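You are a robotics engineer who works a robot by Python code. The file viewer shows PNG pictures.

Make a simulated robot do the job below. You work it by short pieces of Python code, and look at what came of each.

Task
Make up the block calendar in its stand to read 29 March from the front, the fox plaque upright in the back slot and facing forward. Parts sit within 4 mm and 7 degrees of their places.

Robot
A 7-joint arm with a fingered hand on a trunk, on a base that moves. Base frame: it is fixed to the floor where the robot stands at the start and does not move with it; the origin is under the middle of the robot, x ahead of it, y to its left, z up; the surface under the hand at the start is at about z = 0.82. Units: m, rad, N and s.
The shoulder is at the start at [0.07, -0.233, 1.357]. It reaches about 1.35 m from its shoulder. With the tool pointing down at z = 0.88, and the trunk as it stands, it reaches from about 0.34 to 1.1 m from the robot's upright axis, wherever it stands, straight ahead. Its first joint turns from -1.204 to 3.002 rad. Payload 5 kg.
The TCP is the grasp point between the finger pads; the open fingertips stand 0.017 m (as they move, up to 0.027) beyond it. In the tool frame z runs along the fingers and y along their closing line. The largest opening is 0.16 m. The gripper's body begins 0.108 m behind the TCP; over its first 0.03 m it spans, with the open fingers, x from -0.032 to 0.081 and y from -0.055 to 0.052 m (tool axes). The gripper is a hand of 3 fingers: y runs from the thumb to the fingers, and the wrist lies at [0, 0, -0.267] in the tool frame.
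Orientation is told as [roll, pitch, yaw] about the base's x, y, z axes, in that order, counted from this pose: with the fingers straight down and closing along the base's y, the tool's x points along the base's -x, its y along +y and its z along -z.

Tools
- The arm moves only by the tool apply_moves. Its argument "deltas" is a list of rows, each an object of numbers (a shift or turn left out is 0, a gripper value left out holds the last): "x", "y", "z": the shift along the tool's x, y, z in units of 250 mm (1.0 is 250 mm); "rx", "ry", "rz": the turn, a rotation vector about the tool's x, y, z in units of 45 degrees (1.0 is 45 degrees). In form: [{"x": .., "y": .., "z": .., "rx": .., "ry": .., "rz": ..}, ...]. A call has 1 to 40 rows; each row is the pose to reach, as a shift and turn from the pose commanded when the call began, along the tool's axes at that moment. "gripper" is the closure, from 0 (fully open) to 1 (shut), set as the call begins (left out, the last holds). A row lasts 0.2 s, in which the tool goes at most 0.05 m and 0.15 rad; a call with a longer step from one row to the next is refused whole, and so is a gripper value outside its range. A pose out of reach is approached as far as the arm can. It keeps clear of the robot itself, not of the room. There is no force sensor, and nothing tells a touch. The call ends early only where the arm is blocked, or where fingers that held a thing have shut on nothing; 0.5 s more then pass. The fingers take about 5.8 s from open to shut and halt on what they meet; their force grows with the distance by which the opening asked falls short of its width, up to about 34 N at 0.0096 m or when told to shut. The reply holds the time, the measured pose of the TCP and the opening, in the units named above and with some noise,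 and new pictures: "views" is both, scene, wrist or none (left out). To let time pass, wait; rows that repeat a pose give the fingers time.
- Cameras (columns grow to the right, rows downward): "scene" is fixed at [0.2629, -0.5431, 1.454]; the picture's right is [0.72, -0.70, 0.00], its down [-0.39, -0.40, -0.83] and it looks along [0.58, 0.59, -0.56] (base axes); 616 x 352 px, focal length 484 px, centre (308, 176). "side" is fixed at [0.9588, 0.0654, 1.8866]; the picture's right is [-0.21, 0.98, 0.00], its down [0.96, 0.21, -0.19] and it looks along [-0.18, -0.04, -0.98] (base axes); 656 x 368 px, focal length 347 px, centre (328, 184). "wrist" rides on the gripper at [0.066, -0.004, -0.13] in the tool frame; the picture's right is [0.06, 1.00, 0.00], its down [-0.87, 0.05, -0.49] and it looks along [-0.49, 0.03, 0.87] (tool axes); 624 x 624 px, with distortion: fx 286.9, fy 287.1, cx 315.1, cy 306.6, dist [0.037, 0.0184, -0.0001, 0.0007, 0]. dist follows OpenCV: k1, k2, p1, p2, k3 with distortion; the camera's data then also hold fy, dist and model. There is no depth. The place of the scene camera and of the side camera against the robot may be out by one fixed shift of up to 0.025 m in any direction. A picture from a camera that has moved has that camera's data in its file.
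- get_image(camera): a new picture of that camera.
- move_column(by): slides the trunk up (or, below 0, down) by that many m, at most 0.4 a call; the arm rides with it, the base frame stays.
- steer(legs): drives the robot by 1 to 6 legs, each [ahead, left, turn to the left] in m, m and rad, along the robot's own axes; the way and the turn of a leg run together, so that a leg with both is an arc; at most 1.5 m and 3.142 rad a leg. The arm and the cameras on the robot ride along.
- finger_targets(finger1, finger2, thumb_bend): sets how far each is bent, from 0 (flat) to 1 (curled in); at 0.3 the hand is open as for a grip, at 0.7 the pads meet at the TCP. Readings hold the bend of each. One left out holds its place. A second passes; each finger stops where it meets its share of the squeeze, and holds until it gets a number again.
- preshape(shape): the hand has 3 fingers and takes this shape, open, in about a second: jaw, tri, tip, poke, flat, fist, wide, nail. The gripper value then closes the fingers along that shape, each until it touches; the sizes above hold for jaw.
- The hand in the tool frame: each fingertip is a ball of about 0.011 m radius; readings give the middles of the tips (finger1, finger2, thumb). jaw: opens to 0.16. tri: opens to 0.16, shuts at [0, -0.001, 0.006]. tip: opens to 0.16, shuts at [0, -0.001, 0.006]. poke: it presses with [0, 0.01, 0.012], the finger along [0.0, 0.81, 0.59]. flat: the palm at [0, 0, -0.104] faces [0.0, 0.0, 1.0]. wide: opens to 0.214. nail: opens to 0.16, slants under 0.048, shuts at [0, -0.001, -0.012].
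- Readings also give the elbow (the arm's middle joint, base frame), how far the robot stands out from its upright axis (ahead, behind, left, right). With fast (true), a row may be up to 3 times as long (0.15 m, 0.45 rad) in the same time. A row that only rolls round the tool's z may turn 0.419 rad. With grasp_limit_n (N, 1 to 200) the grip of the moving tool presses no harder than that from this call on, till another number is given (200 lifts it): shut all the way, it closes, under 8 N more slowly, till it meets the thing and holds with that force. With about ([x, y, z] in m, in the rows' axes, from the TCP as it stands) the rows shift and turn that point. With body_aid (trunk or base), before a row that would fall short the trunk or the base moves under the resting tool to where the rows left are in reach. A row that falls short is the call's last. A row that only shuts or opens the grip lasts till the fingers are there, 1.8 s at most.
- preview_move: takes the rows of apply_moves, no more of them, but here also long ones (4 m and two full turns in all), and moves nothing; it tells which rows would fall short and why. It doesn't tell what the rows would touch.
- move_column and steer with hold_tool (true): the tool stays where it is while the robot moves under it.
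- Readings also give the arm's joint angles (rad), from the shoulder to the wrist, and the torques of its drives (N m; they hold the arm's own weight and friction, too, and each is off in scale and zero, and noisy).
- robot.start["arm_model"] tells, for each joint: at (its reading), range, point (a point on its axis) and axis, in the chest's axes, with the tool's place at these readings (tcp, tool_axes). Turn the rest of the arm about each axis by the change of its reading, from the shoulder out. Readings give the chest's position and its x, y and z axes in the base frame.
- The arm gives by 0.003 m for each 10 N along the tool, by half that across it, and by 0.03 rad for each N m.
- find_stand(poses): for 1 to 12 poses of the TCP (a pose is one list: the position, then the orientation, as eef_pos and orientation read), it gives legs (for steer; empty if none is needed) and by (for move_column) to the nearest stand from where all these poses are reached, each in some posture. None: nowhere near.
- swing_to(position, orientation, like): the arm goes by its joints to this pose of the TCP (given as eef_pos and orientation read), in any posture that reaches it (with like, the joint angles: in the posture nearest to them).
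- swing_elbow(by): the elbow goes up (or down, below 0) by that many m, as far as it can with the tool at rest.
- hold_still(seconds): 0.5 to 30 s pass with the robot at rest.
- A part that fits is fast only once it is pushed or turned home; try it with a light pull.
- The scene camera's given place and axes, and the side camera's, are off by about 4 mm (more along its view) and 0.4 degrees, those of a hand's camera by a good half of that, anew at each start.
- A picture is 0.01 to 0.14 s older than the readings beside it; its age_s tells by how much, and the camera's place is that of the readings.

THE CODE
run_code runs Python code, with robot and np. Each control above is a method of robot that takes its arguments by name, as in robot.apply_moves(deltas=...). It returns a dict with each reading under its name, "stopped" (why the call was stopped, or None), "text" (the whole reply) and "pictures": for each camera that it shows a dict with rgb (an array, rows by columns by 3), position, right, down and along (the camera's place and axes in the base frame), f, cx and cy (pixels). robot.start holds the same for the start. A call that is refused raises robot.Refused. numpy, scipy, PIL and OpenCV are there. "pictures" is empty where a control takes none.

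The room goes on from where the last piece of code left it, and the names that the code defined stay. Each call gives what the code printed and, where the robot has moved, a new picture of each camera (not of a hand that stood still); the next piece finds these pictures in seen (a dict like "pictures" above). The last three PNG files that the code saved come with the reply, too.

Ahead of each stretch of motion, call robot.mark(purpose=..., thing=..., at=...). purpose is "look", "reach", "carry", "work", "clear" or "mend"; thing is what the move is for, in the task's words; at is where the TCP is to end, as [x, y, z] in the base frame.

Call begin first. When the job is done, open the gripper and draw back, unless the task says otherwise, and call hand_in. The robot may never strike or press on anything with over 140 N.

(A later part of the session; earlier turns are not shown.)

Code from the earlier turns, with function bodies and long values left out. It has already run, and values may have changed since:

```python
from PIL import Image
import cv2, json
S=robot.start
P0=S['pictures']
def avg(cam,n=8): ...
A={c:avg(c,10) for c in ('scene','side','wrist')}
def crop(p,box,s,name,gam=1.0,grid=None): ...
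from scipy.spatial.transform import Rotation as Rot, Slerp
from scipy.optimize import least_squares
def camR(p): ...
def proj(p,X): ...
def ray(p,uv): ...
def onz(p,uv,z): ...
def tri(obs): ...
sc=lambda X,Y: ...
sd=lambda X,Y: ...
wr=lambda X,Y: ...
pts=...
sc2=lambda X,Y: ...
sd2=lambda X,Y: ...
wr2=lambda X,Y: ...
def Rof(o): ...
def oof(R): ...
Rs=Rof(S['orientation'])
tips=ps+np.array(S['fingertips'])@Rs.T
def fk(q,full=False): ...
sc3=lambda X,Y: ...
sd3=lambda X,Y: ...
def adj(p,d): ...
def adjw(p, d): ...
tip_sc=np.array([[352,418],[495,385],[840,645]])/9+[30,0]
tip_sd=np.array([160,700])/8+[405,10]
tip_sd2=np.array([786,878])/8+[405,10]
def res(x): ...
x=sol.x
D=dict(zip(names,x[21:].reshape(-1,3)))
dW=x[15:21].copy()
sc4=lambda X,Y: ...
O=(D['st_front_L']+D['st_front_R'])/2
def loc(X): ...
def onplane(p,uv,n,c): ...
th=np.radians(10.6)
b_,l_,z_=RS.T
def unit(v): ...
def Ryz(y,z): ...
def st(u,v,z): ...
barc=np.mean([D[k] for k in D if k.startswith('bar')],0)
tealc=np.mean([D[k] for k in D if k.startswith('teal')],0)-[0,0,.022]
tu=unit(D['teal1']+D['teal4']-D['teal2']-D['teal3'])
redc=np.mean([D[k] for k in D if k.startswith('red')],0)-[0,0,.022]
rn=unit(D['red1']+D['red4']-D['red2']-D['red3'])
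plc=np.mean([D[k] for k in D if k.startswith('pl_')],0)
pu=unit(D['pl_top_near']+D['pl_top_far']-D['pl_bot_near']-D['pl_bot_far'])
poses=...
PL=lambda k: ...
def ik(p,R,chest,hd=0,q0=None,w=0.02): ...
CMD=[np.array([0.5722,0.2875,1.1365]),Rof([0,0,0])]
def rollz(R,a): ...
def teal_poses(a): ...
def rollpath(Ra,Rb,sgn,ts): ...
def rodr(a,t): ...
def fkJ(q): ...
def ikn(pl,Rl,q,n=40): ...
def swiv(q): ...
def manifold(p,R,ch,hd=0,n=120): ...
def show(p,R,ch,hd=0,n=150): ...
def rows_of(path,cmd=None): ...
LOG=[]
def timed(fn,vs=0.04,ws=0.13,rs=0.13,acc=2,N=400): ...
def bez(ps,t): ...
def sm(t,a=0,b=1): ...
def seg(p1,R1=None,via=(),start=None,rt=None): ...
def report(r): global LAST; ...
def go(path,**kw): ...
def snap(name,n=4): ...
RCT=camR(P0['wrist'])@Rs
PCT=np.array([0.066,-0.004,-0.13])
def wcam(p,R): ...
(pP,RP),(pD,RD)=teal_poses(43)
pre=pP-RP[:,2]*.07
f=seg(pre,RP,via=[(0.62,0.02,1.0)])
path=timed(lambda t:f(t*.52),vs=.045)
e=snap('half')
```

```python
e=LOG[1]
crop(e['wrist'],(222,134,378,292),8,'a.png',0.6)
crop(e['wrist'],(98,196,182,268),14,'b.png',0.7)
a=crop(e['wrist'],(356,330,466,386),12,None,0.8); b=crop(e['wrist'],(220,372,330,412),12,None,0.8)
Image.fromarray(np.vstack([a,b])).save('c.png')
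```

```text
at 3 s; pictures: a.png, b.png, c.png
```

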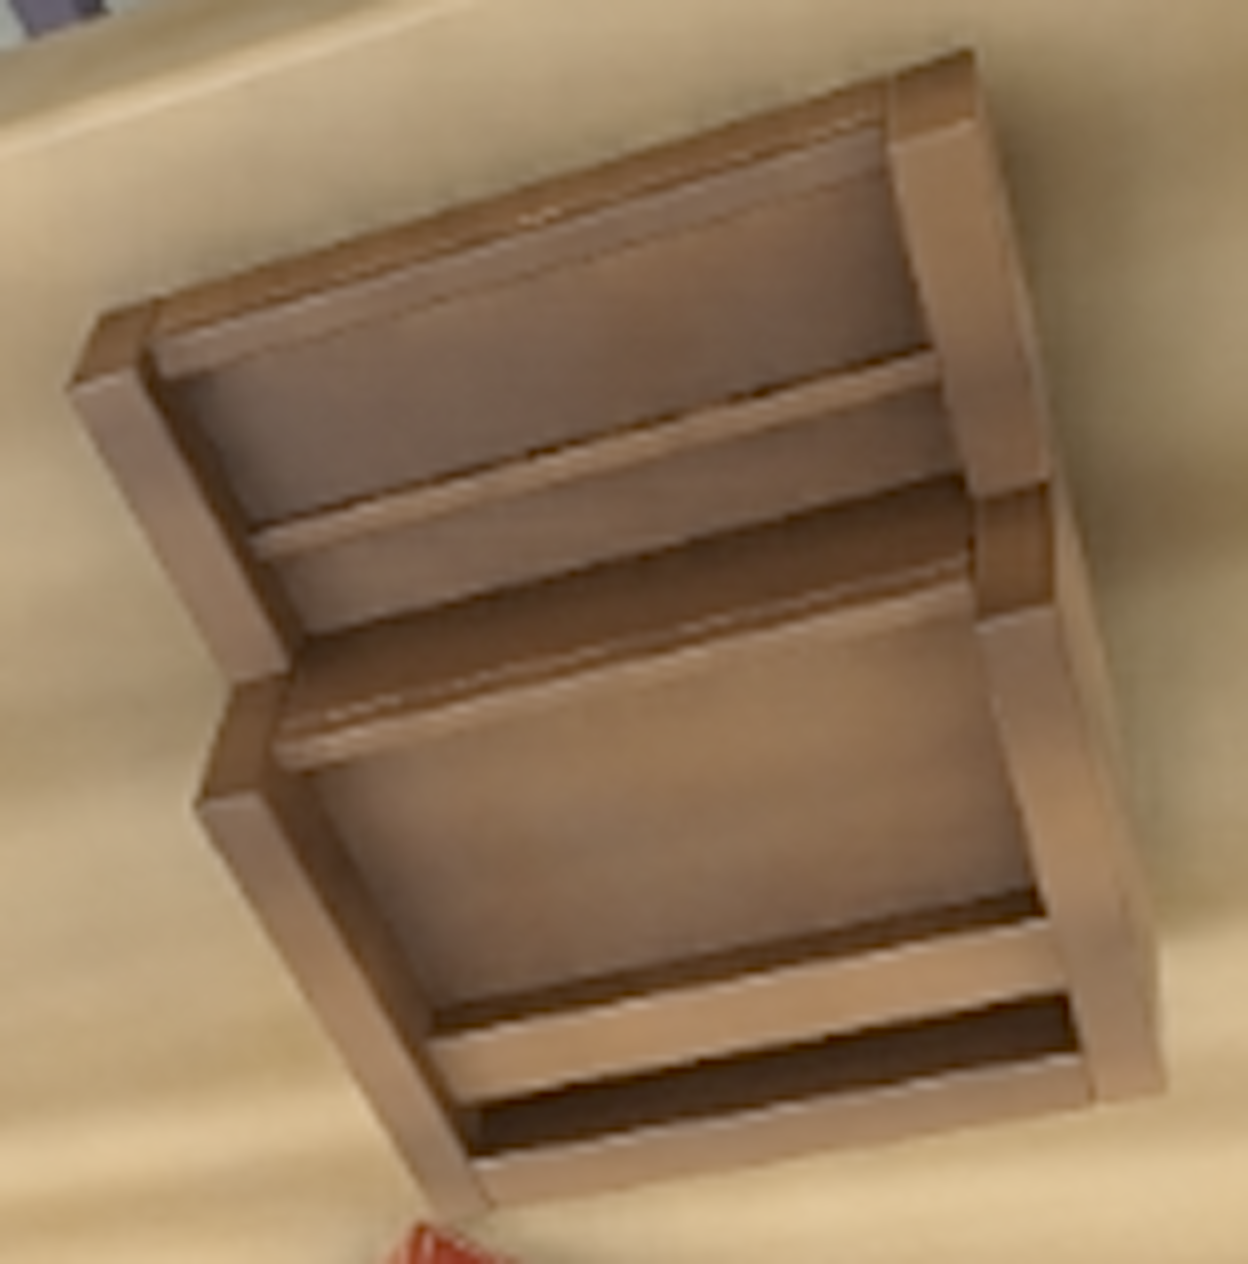

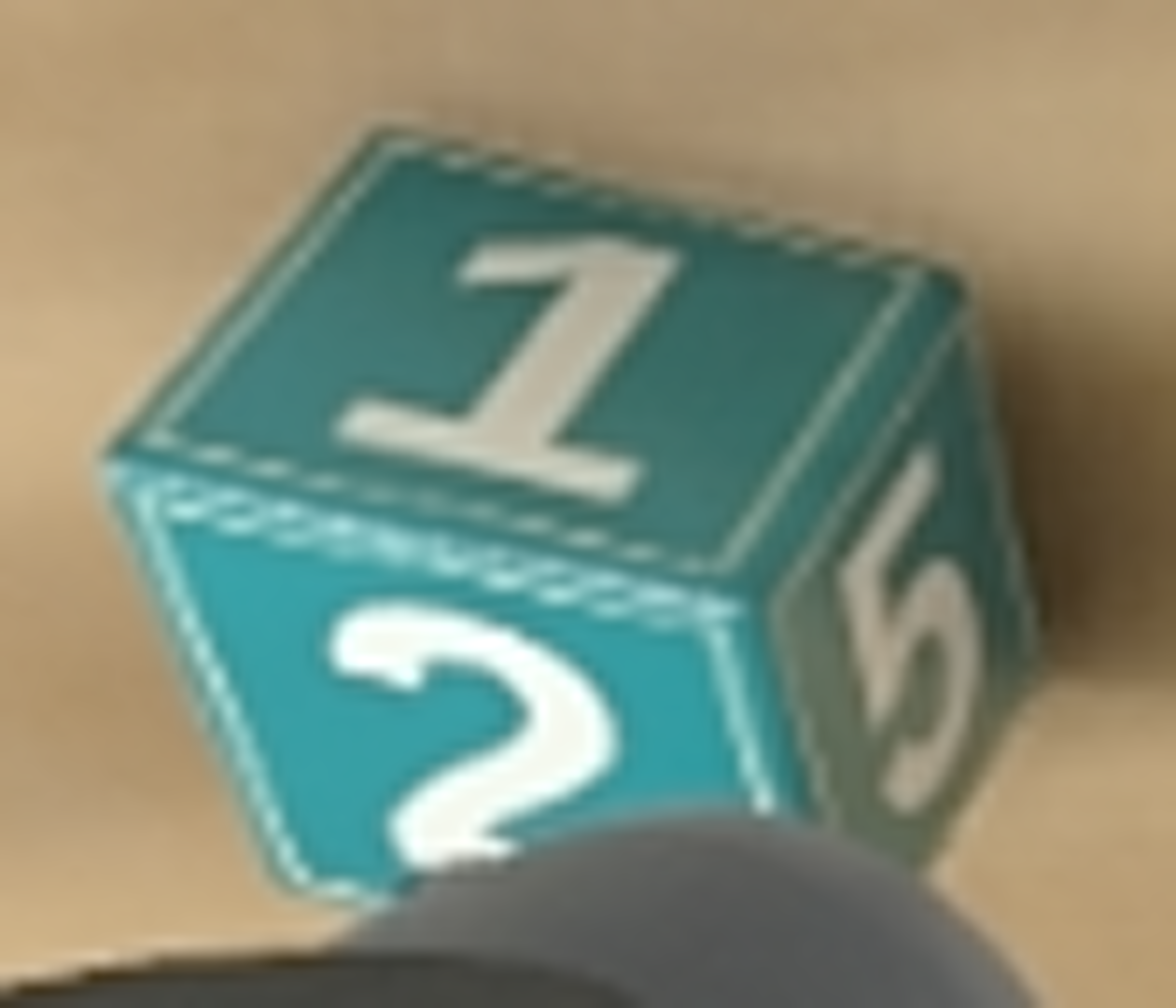

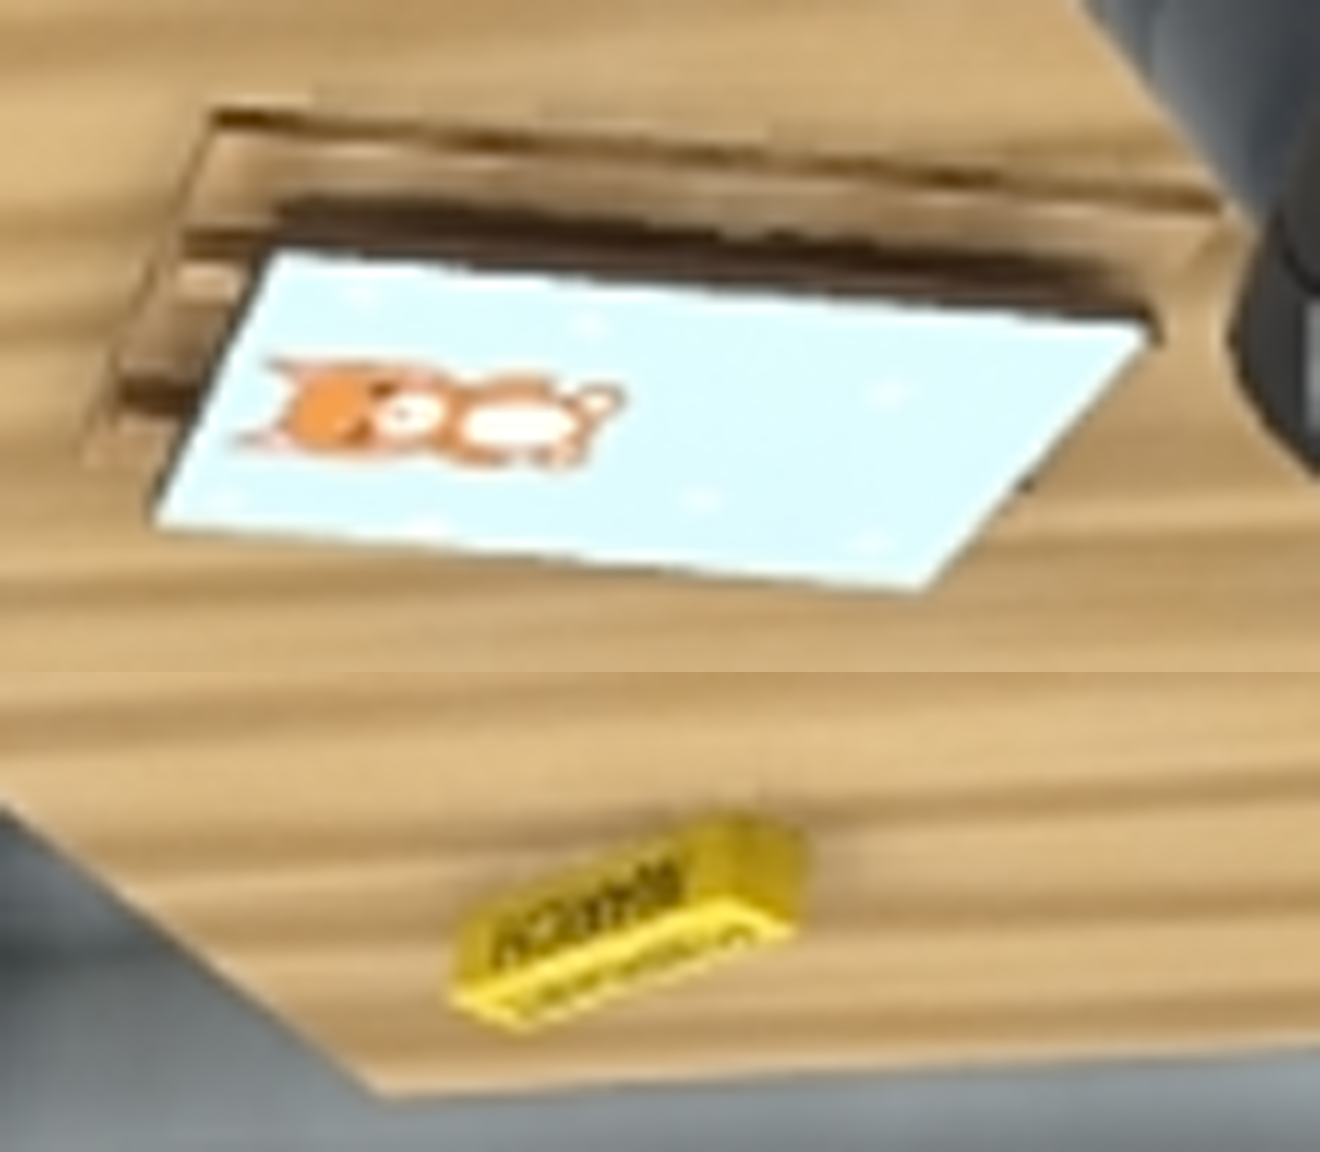

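```python
M=dict(zt=.8165,sx=O[0],sy=O[1],sa=th,wo=.0565,wi=.047,h1=.018,h2=.045,uS=.044,uB=.125,uW=.114,uR0=.095,uR1=.108,hR=.038,hF=.032,uL=.048,hL=.035,ul=.005,hl=.012,ur0=.026,ur1=.029,hf=.010,
 c=.044,tx=tealc[0],ty=tealc[1],ta=np.arctan2(tu[1],tu[0]),rx=redc[0],ry=redc[1],ra=np.arctan2(rn[1],rn[0]),
 px=plc[0],py=plc[1],pa=np.arctan2(pu[1],pu[0]),pH=.131,pW=.091,ph=.019,bx=barc[0],by=barc[1],ba=.65,bL=.091,bw=.019)
def Rz(a): c,s=np.cos(a),np.sin(a); return np.array([[c,-s,0],[s,c,0],[0,0,1]])
def point(m,key):
    o=key[0]
    if o=='s':
        g=lambda k:0. if k=='0' else (-m[k[1:]] if k[0]=='-' else m[k]); v=[g(k) for k in key[1:]]
    elif o[0] in 'tr': v=[key[1]*m['c']/2,key[2]*m['c']/2,key[3]*m['c']+(m['hF'] if o.endswith('S') else 0)]
    elif o=='p': v=[key[1]*m['pH']/2,key[2]*m['pW']/2,m['ph']]
    elif o[0]=='b': v=[key[1]*m['bw']/2,key[2]*m['bL']/2,key[3]*m['bw']+(m['hf'] if o.endswith('S') else 0)]
    return np.array([m[o+'x'],m[o+'y'],m['zt']])+Rz(m[o+'a'])@v
OBS=[]
def add(i,cam,org,s,items,sig=.35):
    for k,uv in items.items():
        k=k.split(); key=tuple(k) if k[0]=='s' else (k[0],)+tuple(float(v) for v in k[1:])
        OBS.append((i,cam,key,np.array(org)+np.array(uv)/s,sig))
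KM={'teal1':'t 1 -1 1','teal2':'t -1 -1 1','teal3':'t -1 1 1','teal4':'t 1 1 1','red1':'r 1 -1 1','red2':'r -1 -1 1','red3':'r -1 1 1','red4':'r 1 1 1',
'pl_top_near':'p 1 -1','pl_top_far':'p 1 1','pl_bot_near':'p -1 -1','pl_bot_far':'p -1 1','bar_FL':'b -1 1 1','bar_FR':'b -1 -1 1','bar_BL':'b 1 1 1','bar_BR':'b 1 -1 1'}
for k,kk in KM.items():
    for c,uv in zip(('scene','side','wrist'),pts[k]):
        if uv is not None: add(0,c,(0,0),1,{kk:uv})
add(0,'side',(304,136),24,{'s 0 -wo h1':(195,103),'s 0 wo h1':(1053,130),'s uB -wo h2':(148,1005),'s uB wo h2':(1050,1035),'s uW wi h2':(975,935),'s uW -wi h2':(222,910)},.4)
add(0,'scene',(214,190),14,{'s 0 wi h1':(112,700),'s 0 wo h1':(68,678),'s uS wi h1':(342,523),'s uS wi h2':(318,372),'s uS wo h2':(270,350),'s uW wi h2':(660,122),'s uB wo h2':(658,58),'s uW -wi h2':(1185,368),'s uB -wo h2':(1302,352),'s uS -wi h2':(872,645),'s uS -wo h2':(928,674),'s 0 -wo h1':(725,1025),'s 0 -wo 0':(730,1120),'s uB -wo 0':(1298,600),'s uR0 wi hF':(575,262),'s uR0 wi hR':(575,228),'s uR1 wi hR':(640,175),'s ur0 wi hl':(245,625),'s uS wi hf':(343,565),'s ul wi hl':(162,708),'s uL wi hL':(347,424)},.45)
add(0,'scene',(210,180),8,{'r 1 1 0':(970,377),'r -1 1 0':(1148,373),'t 1 1 0':(988,1013),'t -1 1 0':(1175,940),'t 1 -1 0':(896,868)},.45)
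add(0,'wrist',(58,208),11,{'s 0 -wo h1':(58,180),'s 0 wo h1':(927,97),'s 0 wo 0':(997,65),'s uB wo 0':(1325,885),'s uB wo h2':(1195,1012),'s uS -wo h2':(98,565),'s uS wo h1':(1060,413),'s uS -wi h2':(178,556),'s ul -wi hl':(182,200),'s ur0 -wi hl':(272,355)})
add(1,'wrist',(222,134),8,{'s 0 -wo h1':(66,388),'s 0 -wi h1':(133,368),'s 0 -wo 0':(103,312),'s 0 wo 0':(974,47),'s 0 wo h1':(975,120),'s 0 wi h1':(890,147),'s uS wo h1':(1047,482),'s uS wi h1':(970,498),'s uS wo h2':(1053,604),'s uS wi h2':(974,622),'s uS -wo h2':(193,802),'s uS -wi h2':(258,789),'s uS -wo h1':(228,683),'s uS -wi h1':(290,669),'s uB wo h2':(1168,1090),'s uB -wo h2':(438,1220),'s uW wi h2':(1083,1051),'s uW -wi h2':(470,1160),'s uR0 -wi hR':(425,1041),'s uR1 -wi hR':(459,1106),'s uR0 -wi hF':(434,1012),'s uS -wi hL':(274,745),'s uL -wi hL':(287,772),'s ur0 -wi hl':(248,536),'s ur1 -wi hl':(262,561),'s ul -wi hl':(168,381),'s uS -wi hf':(302,638)},.3)
add(1,'wrist',(98,196),14,{'t 1 1 1':(97,460),'t 1 -1 1':(748,597),'t 1 1 0':(372,118),'t 1 -1 0':(965,272),'t -1 -1 0':(1048,675),'t -1 1 1':(280,895)})
add(1,'wrist',(190,150),6,{'r 1 1 1':(483,953),'r 1 -1 1':(645,1020),'r -1 -1 1':(555,1105),'r -1 1 1':(400,1035),'r 1 1 0':(506,819),'r 1 -1 0':(660,890)})
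add(1,'wrist',(356,330),12,{'p 1 -1':(278,250),'p 1 1':(150,525),'p -1 -1':(1155,325),'p -1 1':(922,592)})
add(1,'wrist',(220,372-56),12,{'b -1 1 1':(730,897),'b -1 -1 1':(445,995),'b 1 -1 1':(520,1033),'b 1 1 1':(803,932),'b -1 1 0':(740,805)},.5)
CAL=dict(sh=x[:3].copy(),scene=x[3:9].copy(),side=x[9:15].copy(),wrist=dW.copy(),pp=np.zeros(2))
PRI=dict(sh=.02,scene=np.r_[[.003]*3,[.005]*3],side=np.r_[[.003]*3,[.005]*3],wrist=np.r_[[.0018]*3,[.003]*3],pp=.5)
def camc(i,c,cal=None):
    cal=cal or CAL; p=LOG[i][c]; i=i%len(LOG)
    if c!='wrist': return adj(p,cal[c]+np.r_[cal['sh'],0,0,0])
    q=adjw(p,cal['wrist']+cal.get('v%d'%i,np.zeros(6))); q['cx']=p['cx']+cal['pp'][0]; q['cy']=p['cy']+cal['pp'][1]; return q
M0=dict(M)
def BA(verbose=True):
    for i in {o[0] for o in OBS if o[1]=='wrist'}:
        CAL.setdefault('v%d'%i,np.zeros(6)); PRI.setdefault('v%d'%i,np.r_[[.0005]*3,[.001]*3])
    for k in M: M0.setdefault(k,M[k])
    mk=list(M); ck=list(CAL); G={}
    for o in OBS: G.setdefault(o[:2],[]).append(o)
    def unpack(x):
        m=dict(zip(mk,x)); cal={}; j=len(mk)
        for k in ck: cal[k]=x[j:j+len(CAL[k])]; j+=len(CAL[k])
        return m,cal
    def res(x):
        m,cal=unpack(x); r=[cal[k]/PRI[k] for k in ck]+[np.array([(m[k]-M0[k])/(.5 if k.endswith('a') else .03) for k in mk])]; cache={}
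        for (i,c),os_ in G.items():
            X=[cache[o[2]] if o[2] in cache else cache.setdefault(o[2],point(m,o[2])) for o in os_]
            d=((proj(camc(i,c,cal),X)-[o[3] for o in os_])/np.array([[o[4]] for o in os_])).ravel()
            r.append(np.sign(d)*np.sqrt(8*(np.sqrt(1+d*d/4)-1)))
        r.append((proj(camc(0,'scene',cal),tips)-tip_sc).ravel()/1.2); r.append((proj(camc(0,'side',cal),tips[[2,1]])-[tip_sd,tip_sd2]).ravel()/1.0)
        return np.concatenate(r)
    s=least_squares(res,np.r_[[M[k] for k in mk],np.concatenate([CAL[k] for k in ck])],x_scale='jac',max_nfev=15)
    m,cal=unpack(s.x); M.update(m); CAL.update(cal); sd_=np.sqrt(np.diag(np.linalg.inv(s.jac.T@s.jac)))
    if verbose:
        print('cost',s.cost,len(s.fun)); print(', '.join('%s %.1f(%.1f)'%((k,np.degrees(M[k]),np.degrees(d)) if k.endswith('a') else (k,M[k]*1000,d*1000)) for k,d in zip(mk,sd_)))
        for k in ck: print(k,(CAL[k]*(1 if k=='pp' else 1000)).round(1),end='; ')
        print()
        for o in OBS:
            d=proj(camc(*o[:2]),point(M,o[2]))[0]-o[3]
            if np.abs(d).max()>3*o[4]: print('  out',o[:3],d.round(1))
BA()
```

```text
cost 73.47942156419825 337
zt 821.0(1.6), sx 625.8(1.1), sy -11.5(1.3), sa 10.3(0.1), wo 55.9(0.2), wi 46.4(0.2), h1 18.5(0.3), h2 44.4(0.3), uS 42.5(0.2), uB 122.8(0.5), uW 111.9(0.5), uR0 93.2(0.5), uR1 106.6(0.7), hR 38.1(0.6), hF 31.7(0.7), uL 46.8(0.4), hL 35.1(0.5), ul 4.8(0.3), hl 13.0(0.4), ur0 25.8(0.3), ur1 29.9(0.4), hf 11.6(0.6), c 43.5(0.2), tx 689.7(1.4), ty -190.8(1.7), ta 159.8(0.3), rx 833.6(1.6), ry -62.9(1.5), ra 138.7(0.4), px 1017.6(1.9), py 146.3(1.6), pa -100.3(0.2), pH 129.4(0.6), pW 91.1(0.6), ph 20.0(0.6), bx 1178.1(2.6), by -158.6(2.0), ba 37.1(0.4), bL 92.1(0.7), bw 19.9(0.5)
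sh [ -1.3  -9.2 -18. ]; scene [ 1.   1.2  1.2 -2.4 -3.5 -2. ]; side [-1.1 -1.4 -1.6 -2.   3.6  1.5]; wrist [ 0.1  0.4 -0.4 -0.7  0.4 -0.8]; pp [ 0.1 -0. ]; v0 [ 0.2  0.1 -0.1 -0.1  0.4 -0.2]; v1 [-0.2 -0.   0.1  0.1 -0.4  0.1];
at 3 s; pictures: none, as the robot has not moved
```

```python
def st(u,v,h): return np.array([M['sx'],M['sy'],M['zt']])+Rz(M['sa'])@[u,v,h]
def teal_grasp(a=43,tipz=.008):
    a=np.radians(a); t=Rz(M['ta'])[:,0]; zp=-(np.sin(a)*t+np.cos(a)*z_)
    c=np.array([M['tx'],M['ty'],M['zt']+M['c']/2])+.005*t+.003*z_
    return c-tipz*zp,Ryz(np.cross(t,z_),zp)
pP,RP=teal_grasp()
pre=pP-RP[:,2]*.065
path=timed(seg(pre,RP,via=[(0.62,-0.10,0.96)]),vs=.035); print(len(path))
r=go(path,gripper=0.53)
e=snap('teal pre')
def overlay(i,c,box,s,name,gam=.7,objs=('s','t','r','p','b'),extra=()):
    im=crop(LOG[i][c],box,s,None,gam); cam=camc(i,c); X=[]
    for o in objs:
        if o=='s': ks={k[2] for k in OBS if k[2][0]=='s'}
        elif o=='p': ks=[(o,a,b) for a in(-1,1) for b in(-1,1)]
        else: ks=[(o,a,b,h) for a in(-1,1) for b in(-1,1) for h in (0,1)]
        X+=[point(M,k) for k in ks]
    for XX,col in ((X,(0,255,0)),(list(extra),(255,0,255))):
        if len(XX):
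            for u in (proj(cam,XX)-box[:2])*s:
                if np.abs(u).max()<5000: cv2.circle(im,tuple(int(v) for v in u),2,col,-1)
    if name: Image.fromarray(im).save(name)
    return im
overlay(-1,'wrist',(230,190,400,360),7,'a.png')
```

```text
9
t 5.9 stopped None | pos [0.6366, -0.1716, 0.8999] err mm [-1.7  0.3  0.8] rot err [ 0.002 -0.     0.002] w 0.0746
   tips [[0.0155, 0.0474, 0.0061], [-0.0151, 0.0483, 0.0058], [-0.0011, -0.0493, 0.0046]] bend [0.51, 0.51, 0.51] 
   q [1.88, 0.089, -2.512, 2.337, -1.358, -0.794, 2.679] tau [42.04, -0.58, 9.8, 4.34, -2.0, -0.41, -0.27] 
   chest [0.0052, -0.0018, 1.3565] base [0.0023, 0.0017, 0.003]
2 teal pre cam in read tool [ 0.0658 -0.0042 -0.1294] in cmd tool [ 0.0664 -0.005  -0.1312]
at 6 s; pictures: scene, wrist, side, a.png
```

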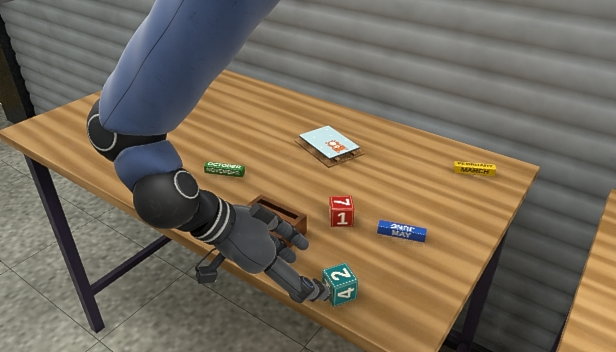

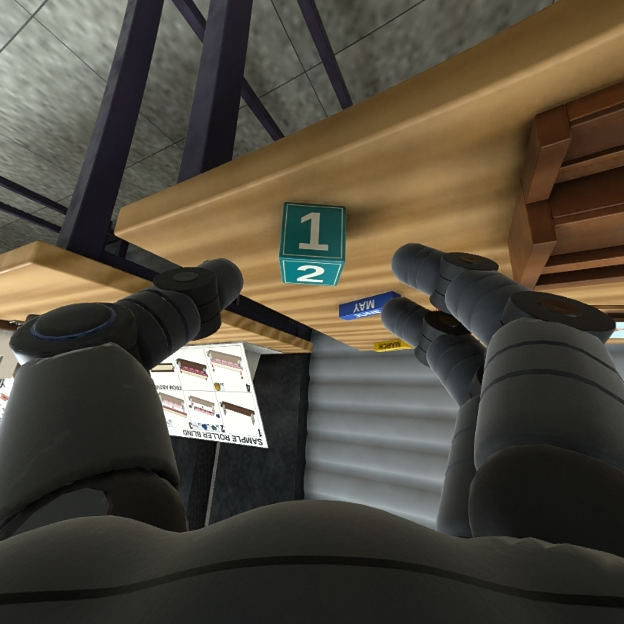

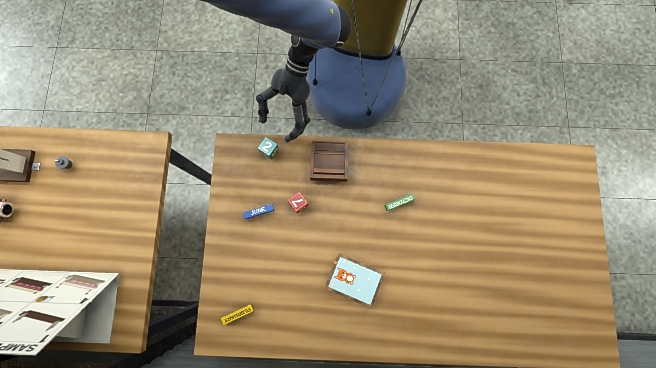

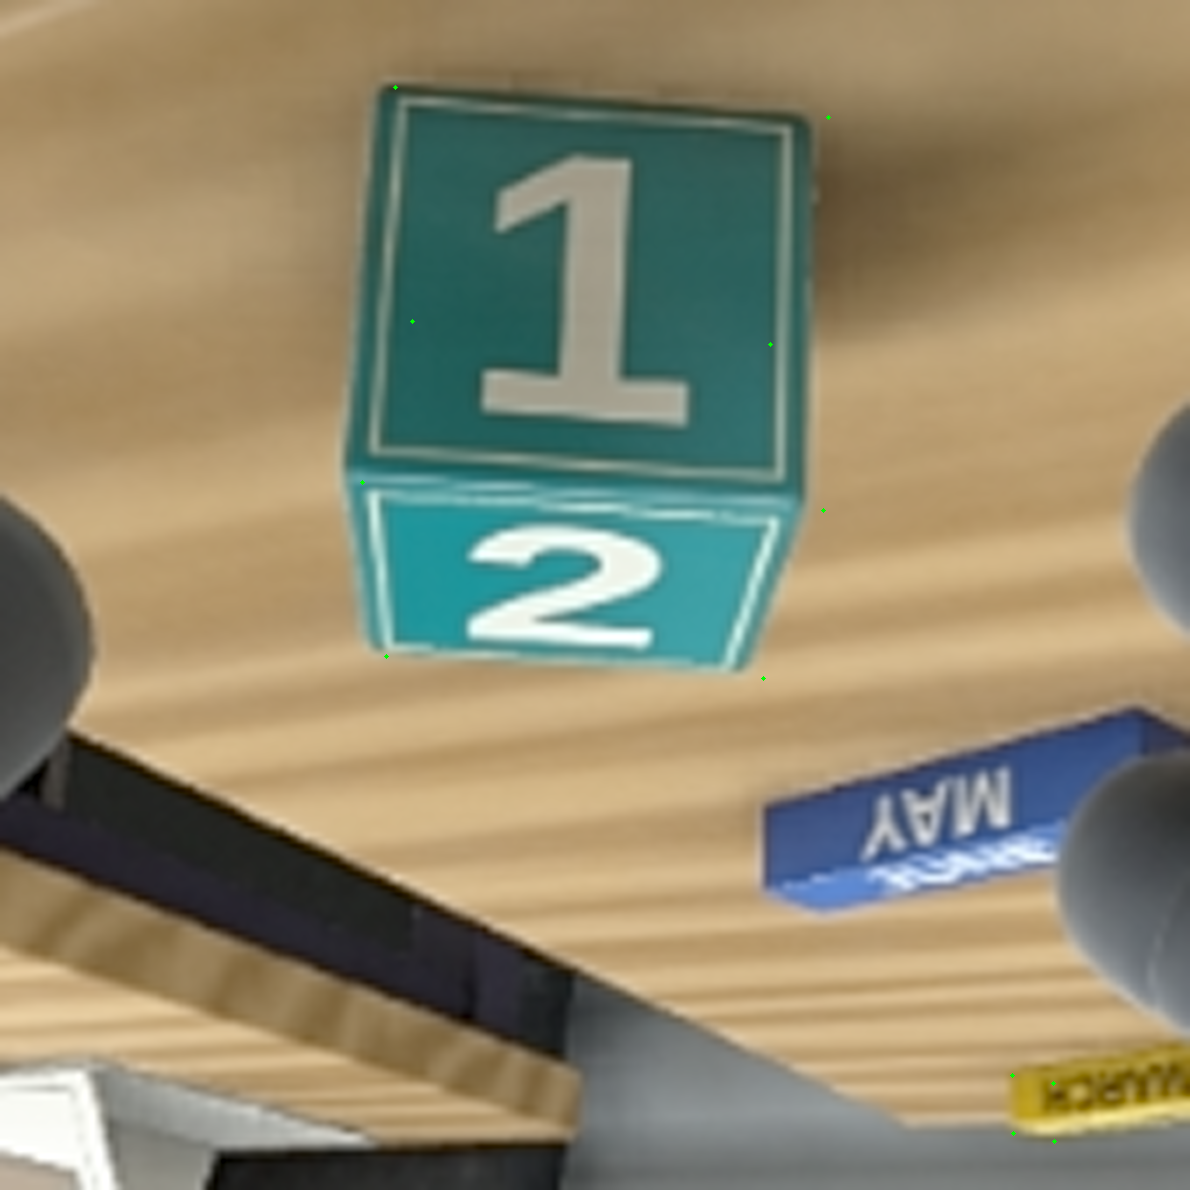

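```python
add(2,'wrist',(230,190),7,{'t 1 1 0':(378,83),'t 1 -1 0':(811,114),'t 1 1 1':(343,468),'t 1 -1 1':(805,497),'t -1 1 1':(367,652),'t -1 -1 1':(748,674)},.4)
overlay(-1,'wrist',(494,90,624,300),6,'a.png',.6)
```

```text
at 6 s; pictures: a.png
```

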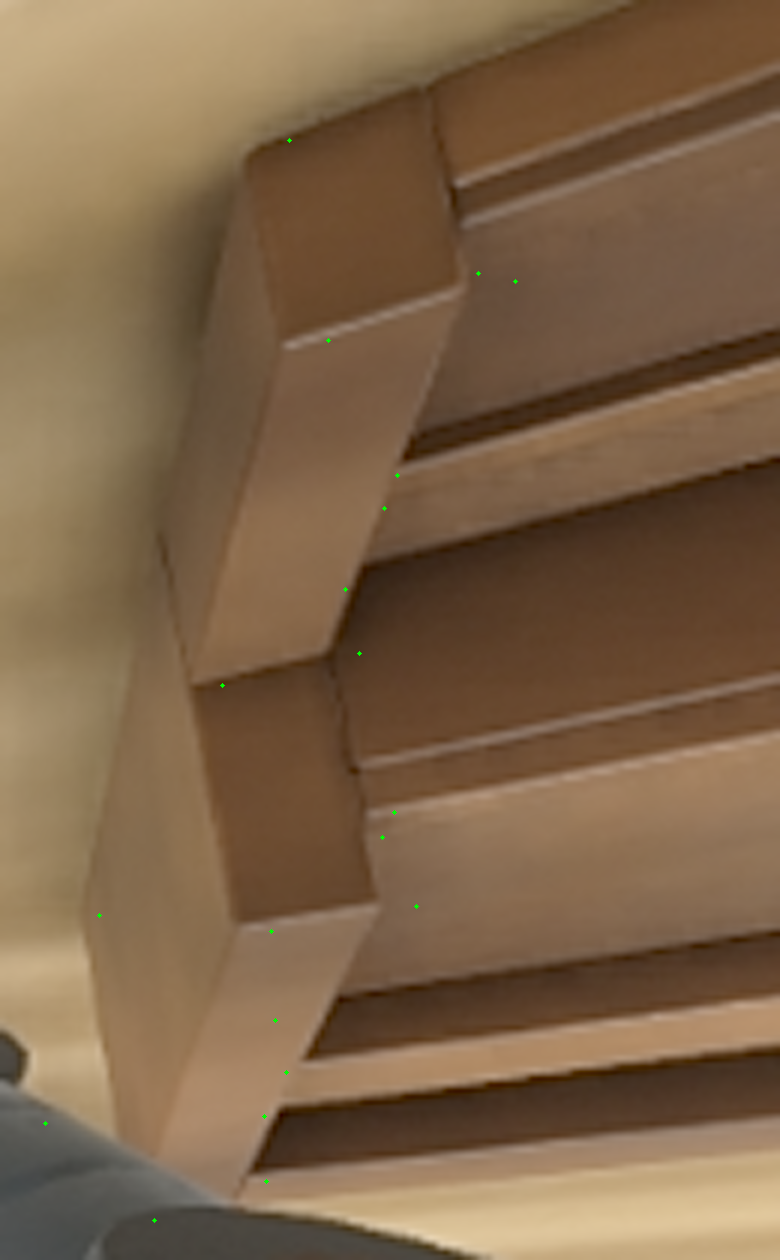

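```python
add(2,'wrist',(494,90),6,{'s 0 -wo 0':(243,153),'s 0 -wi 0':(423,84),'s 0 -wo h1':(282,347),'s 0 -wi h1':(467,286),'s uS -wo h1':(192,686),'s uS -wi h1':(330,652),'s uS -wo h2':(235,926),'s uS -wi h2':(380,904),'s uB -wo 0':(81,915),'s 0 -wi hf':(450,186),'s uS -wi hF':(355,769),'s uS -wi hL':(364,817)},.5)
add(2,'wrist',(230,190),7,{'b -1 -1 0':(1010,1068),'b -1 -1 1':(1010,1127)},.6)
BA()
pP,RP=teal_grasp(tipz=.0055); print(pP,CMD[1].T@(pP-CMD[0]),Rot.from_matrix(RP@CMD[1].T).as_rotvec())
```

```text
cost 98.75170206556784 383
zt 819.6(1.2), sx 626.8(0.9), sy -12.7(1.2), sa 10.4(0.1), wo 56.4(0.1), wi 46.6(0.1), h1 18.5(0.2), h2 44.5(0.2), uS 42.7(0.2), uB 123.4(0.4), uW 112.5(0.4), uR0 93.8(0.4), uR1 107.1(0.6), hR 38.1(0.5), hF 31.2(0.3), uL 46.7(0.4), hL 35.6(0.3), ul 4.8(0.3), hl 13.0(0.4), ur0 25.8(0.3), ur1 29.9(0.4), hf 10.1(0.3), c 43.8(0.1), tx 691.1(1.1), ty -193.0(1.3), ta 159.8(0.2), rx 835.5(1.2), ry -64.1(1.3), ra 138.8(0.4), px 1020.3(1.4), py 146.3(1.5), pa -100.2(0.2), pH 130.0(0.5), pW 91.5(0.6), ph 19.7(0.6), bx 1181.8(2.0), by -159.9(1.7), ba 37.2(0.4), bL 92.5(0.6), bw 20.0(0.5)
sh [ -0.6 -11.9 -15. ]; scene [ 0.3  0.1  0.5 -3.4 -3.1 -0.8]; side [-0.3 -0.4 -0.9 -0.8  2.7  2.5]; wrist [ 0.2  0.7 -0.3 -0.2 -0.  -2.6]; pp [ 0.  -0.2]; v0 [ 0.4 -0.  -0.2 -0.   0.6 -0. ]; v1 [-0.7 -0.   0.4  0.3 -0.6  0.1]; v2 [ 0.3  0.1 -0.3 -0.3 -0.  -0.4]; 
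[ 0.6829 -0.1899  0.8485] [-0.0006 -0.0015  0.0698] [-0.  0.  0.]
at 6 s; pictures: none, as the robot has not moved
```

```python
CMD[0]=CMD[0]+[-.001,-.0008,.0008]
r=go(timed(seg(pP,RP),vs=.025),gripper=0.6)
r=go([tuple(CMD)],gripper=1.0,grasp_limit_n=14)
e=snap('teal grasp')
overlay(-1,'wrist',(210,180,430,380),6,'a.png')
```

```text
t 7.4 stopped None | pos [0.6832, -0.1882, 0.8494] err mm [0.3 1.7 0.9] rot err [0.001 0.    0.001] w 0.063
   tips [[0.0145, 0.0429, 0.0057], [-0.0152, 0.0431, 0.0058], [0.0, -0.0438, 0.0046]] bend [0.54, 0.54, 0.54] 
   q [1.796, 0.199, -2.513, 2.192, -1.253, -0.867, 2.431] tau [43.36, -1.45, 11.24, 3.2, -1.62, -0.67, -0.32] 
   chest [0.0062, -0.0045, 1.3575] base [0.0023, 0.0017, 0.003]
t 8.9 stopped None | pos [0.6826, -0.1892, 0.8486] err mm [-0.3  0.7  0.1] rot err [0.001 0.    0.001] w 0.0411
   tips [[0.0151, 0.0318, 0.0058], [-0.0147, 0.0309, 0.0061], [-0.0005, -0.0307, 0.0042]] bend [0.59, 0.6, 0.6] 
   q [1.794, 0.201, -2.515, 2.192, -1.251, -0.871, 2.429] tau [44.29, -1.54, 11.33, 3.44, -1.71, -0.77, -0.27] 
   chest [0.0062, -0.0041, 1.3574] base [0.0023, 0.0017, 0.003]
3 teal grasp cam in read tool [ 0.0673 -0.0027 -0.1287] in cmd tool [ 0.0675 -0.0023 -0.1292]
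at 9 s; pictures: scene, wrist, side, a.png
```

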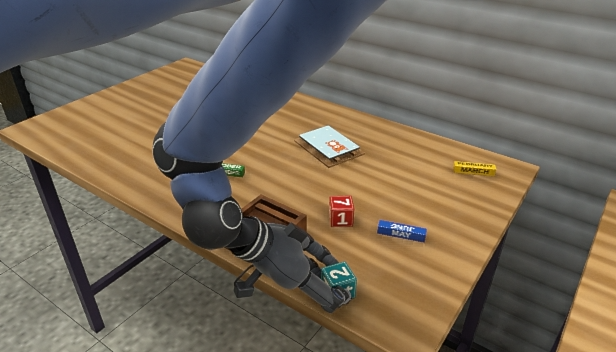

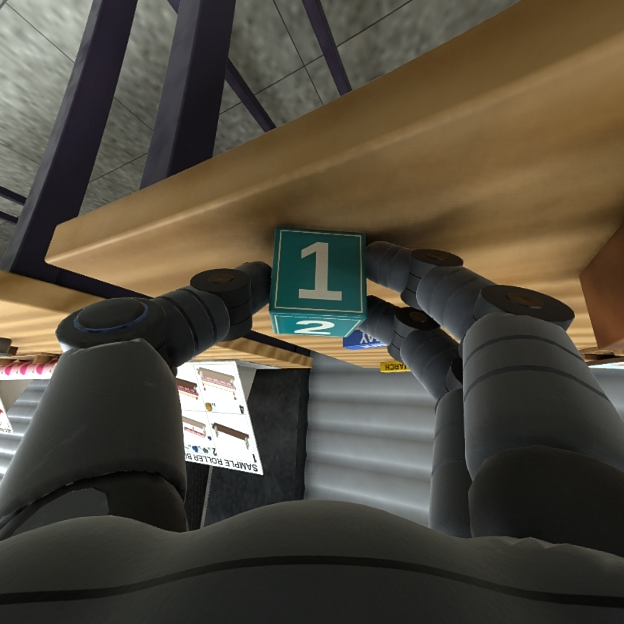

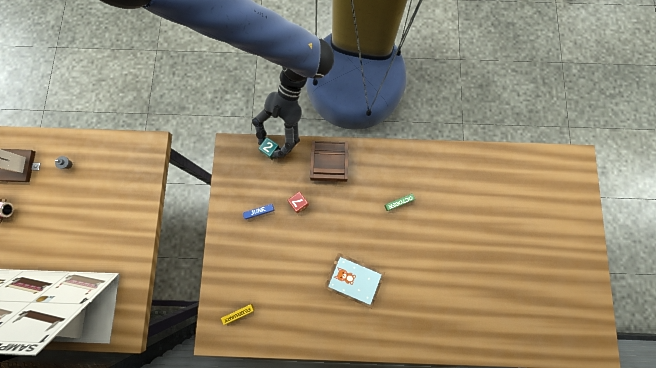

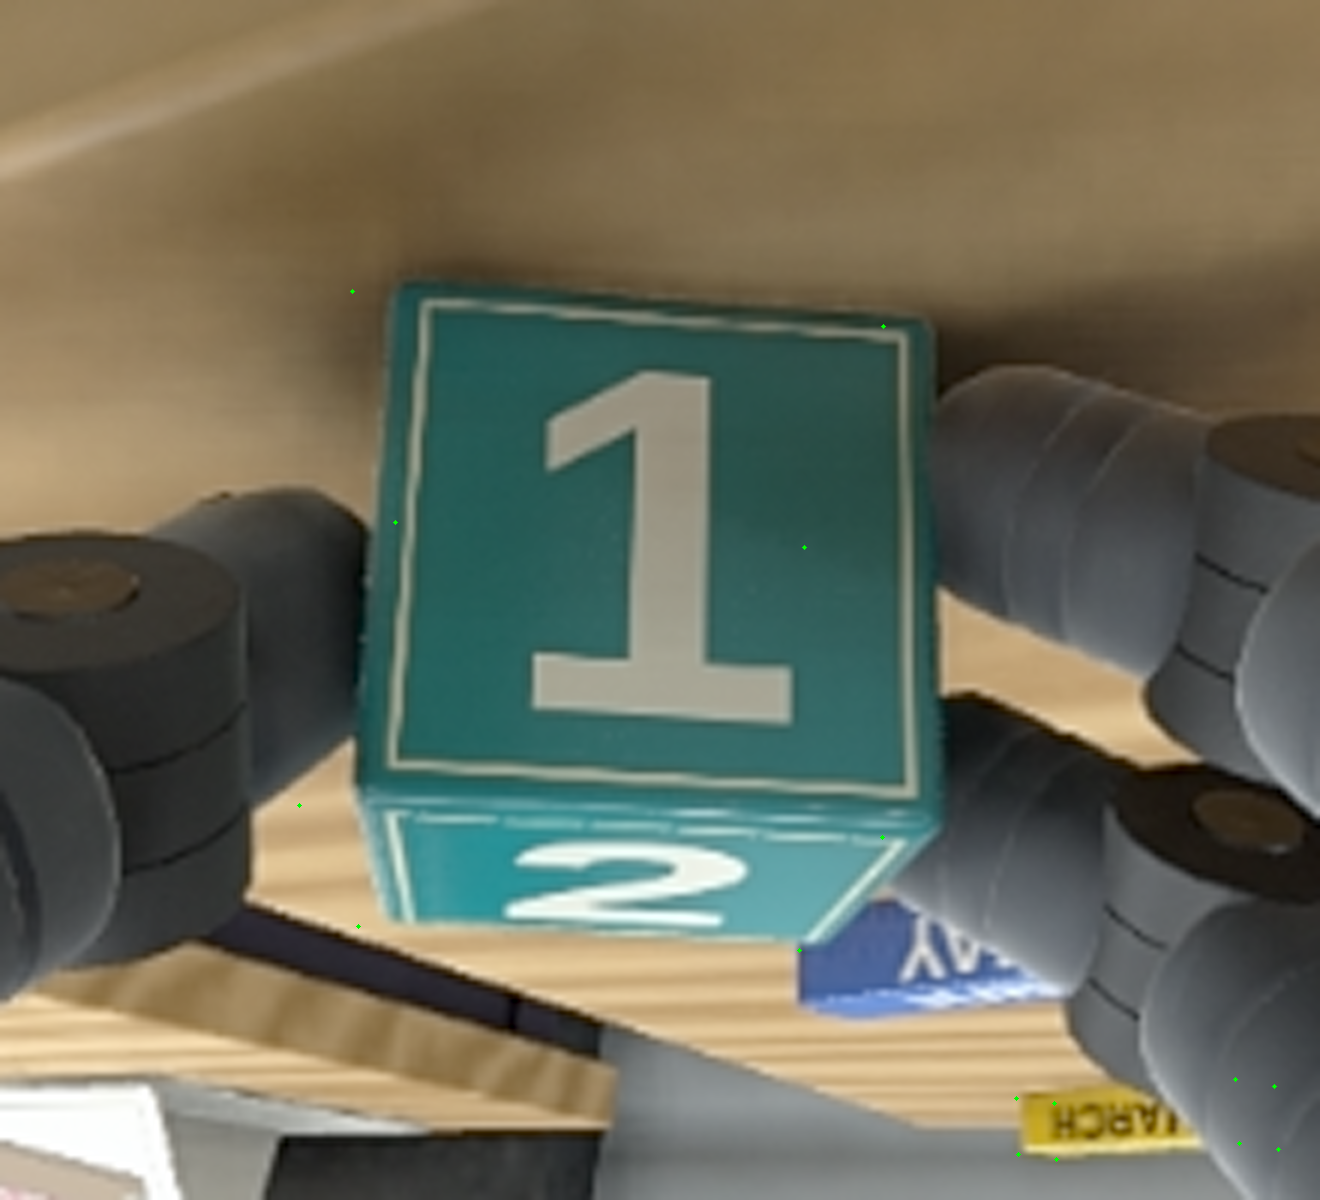

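```python
a=np.hstack([overlay(0,'side',(252,132,284,164),18,None,objs='t'),overlay(3,'side',(252,132,284,164),18,None,objs='t')])
b=np.hstack([overlay(0,'scene',(316,260,364,308),12,None,objs='t'),overlay(3,'scene',(316,260,364,308),12,None,objs='t')])
Image.fromarray(np.vstack([a,b])).save('a.png')
def toolcam():
    q=adjw(wcam(np.zeros(3),np.eye(3)),CAL['wrist']); q['cx']+=CAL['pp'][0]; q['cy']+=CAL['pp'][1]; return q
def pnp(cam,X,uv,p0,R0_):
    X=np.array(X,float); uv=np.array(uv,float)
    f=lambda x:(proj(cam,p0+x[:3]+X@(Rot.from_rotvec(x[3:]).as_matrix()@R0_).T)-uv).ravel()
    s=least_squares(f,np.zeros(6),x_scale=.01); print('pnp rms',np.sqrt(np.mean(s.fun**2)).round(2),'d mm',(s.x[:3]*1000).round(1),'deg',np.degrees(s.x[3:]).round(1))
    return p0+s.x[:3],Rot.from_rotvec(s.x[3:]).as_matrix()@R0_
tc=np.array([M['tx'],M['ty'],M['zt']+M['c']/2]); h=M['c']/2
TX=np.array([[1,1,-1],[1,-1,-1],[1,1,1],[1,-1,1],[-1,1,1],[-1,-1,1]])*h
uv=np.array([[395,277],[934,314],[350,795],[948,826],[392,921],[828,945]])/6+[210,180]
gp,gR=pnp(toolcam(),TX,uv,RP.T@(tc-pP),RP.T@Rz(M['ta'])); print(gp)
for e in LOG:
    r=e['r']; p,R=fk(r['joint angles']); Rc=np.array(r['chest axes']).T; pf=np.array(r['chest position'])+Rc@p
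    Rw=camR(e['wrist']).T@RCT; pw=e['wrist']['position']-Rw@PCT
    print(e['name'],'read-cmd',((r['eef_pos']-e['cmd'][0])*1e3).round(1),'cam-cmd',((pw-e['cmd'][0])*1e3).round(1),'fk-cmd',((pf-e['cmd'][0])*1e3).round(1),'camrot',(Rot.from_matrix(Rw@e['cmd'][1].T).as_rotvec()*1e3).round(1))
```

```text
pnp rms 0.46 d mm [ 0.6  1.2 -1.8] deg [ 1.6 -0.1  0.9]
[-0.001   0.0012  0.0093]
start read-cmd [-1.  0.  0.] cam-cmd [1.1 0.4 0.1] fk-cmd [-5.8  1.6  1.9] camrot [-1.  0. -0.]
half read-cmd [-0.5 -1.3  1.4] cam-cmd [-0.  -0.7  1.5] fk-cmd [-5.  -0.5  5.1] camrot [-1.5  0.8  3.5]
teal pre read-cmd [-1.7  0.3  0.8] cam-cmd [-1.2 -0.1  0.8] fk-cmd [-7.2  1.4  5.6] camrot [-1.8 -1.4  3.5]
teal grasp read-cmd [-0.3  0.7  0.1] cam-cmd [ 0.3  2.3 -1.3] fk-cmd [-4.3  1.3  4. ] camrot [-1.1 -2.4  3.8]
at 9 s; pictures: a.png
```

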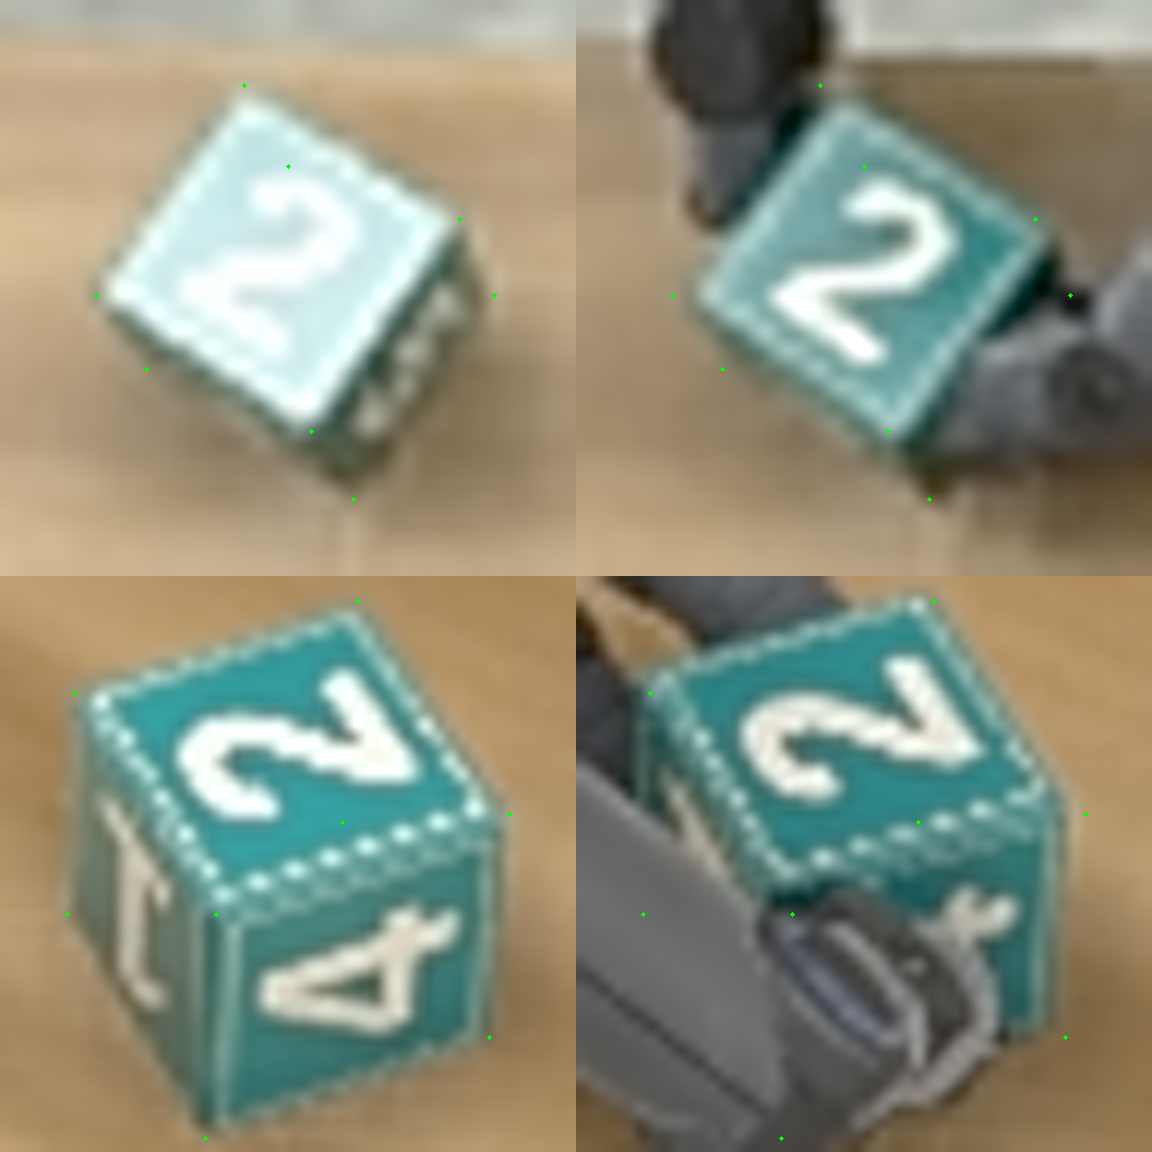

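```python
def meas(i=-1):
    w=LOG[i]['wrist']; Rw=camR(w).T@RCT; return w['position']-Rw@PCT,Rw
RCT=camR(P0['wrist'])@Rof([0,0,0])
b_,l_,z_=Rz(M['sa']).T
gRn=RP.T@Rz(M['ta'])
Rcube=np.array([z_,l_,-b_]).T; pcube=st((M['uL']+M['uR0'])/2,.0232,M['hF']+h)
RD=Rcube@gRn.T; pD=pcube-RD@gp
p0=CMD[0].copy(); p1=pD+[0,0,.028]
f=lambda t:(bez([p0,p0+[0,0,.13],(p0+p1)/2+[0,0,.07],p1+[0,0,.06],p1],t),rollpath(RP,RD,-1,[sm(t,.05,.92)])[0])
path=timed(f,vs=.03,ws=.145); print(len(path)); print(np.array([p for p,R in path])[::3])
pv=robot.preview_move(deltas=rows_of(path)); print(pv['text'])
if pv['text'].startswith('every'):
    robot.mark(purpose='carry',thing='teal number cube (2)',at=[float(v) for v in pD])
    r=go(path); e=snap('teal hover'); print(meas()[0]-CMD[0])
    overlay(-1,'wrist',(230,190,470,410),5,'a.png',.6,objs='s')
```

```text
29
[[ 0.6829 -0.1897  0.8582]
 [ 0.6832 -0.17    0.9177]
 [ 0.6835 -0.1462  0.9367]
 [ 0.6837 -0.1237  0.9455]
 [ 0.684  -0.1016  0.95  ]
 [ 0.6843 -0.0794  0.952 ]
 [ 0.6846 -0.0569  0.952 ]
 [ 0.6849 -0.0337  0.9498]
 [ 0.6852 -0.0087  0.944 ]
 [ 0.6856  0.0216  0.9173]]
every row is in reach
fingertips at the last pose, as now bent (base frame): [[0.706, -0.004, 0.915], [0.685, -0.007, 0.894], [0.683, 0.056, 0.906]]
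t 15.2 stopped None | pos [0.6857, 0.0262, 0.9085] err mm [0.1 3.4 0.8] rot err [0.004 0.001 0.003] w 0.0411
   tips [[0.0151, 0.0318, 0.0058], [-0.0147, 0.0309, 0.0061], [-0.0005, -0.0307, 0.0042]] bend [0.59, 0.6, 0.6] 
   q [1.749, 0.185, -2.232, 2.206, -1.152, -1.016, -1.3] tau [43.53, -0.26, 16.43, 2.55, -0.74, -1.18, -0.27] 
   chest [0.0067, -0.0024, 1.3555] base [0.0023, 0.0017, 0.003]
4 teal hover cam in read tool [ 0.0654 -0.0043 -0.1308] in cmd tool [ 0.0666 -0.0068 -0.1308]
[-0.0012  0.0036  0.0008]
at 15 s; pictures: scene, wrist, side, a.png
```

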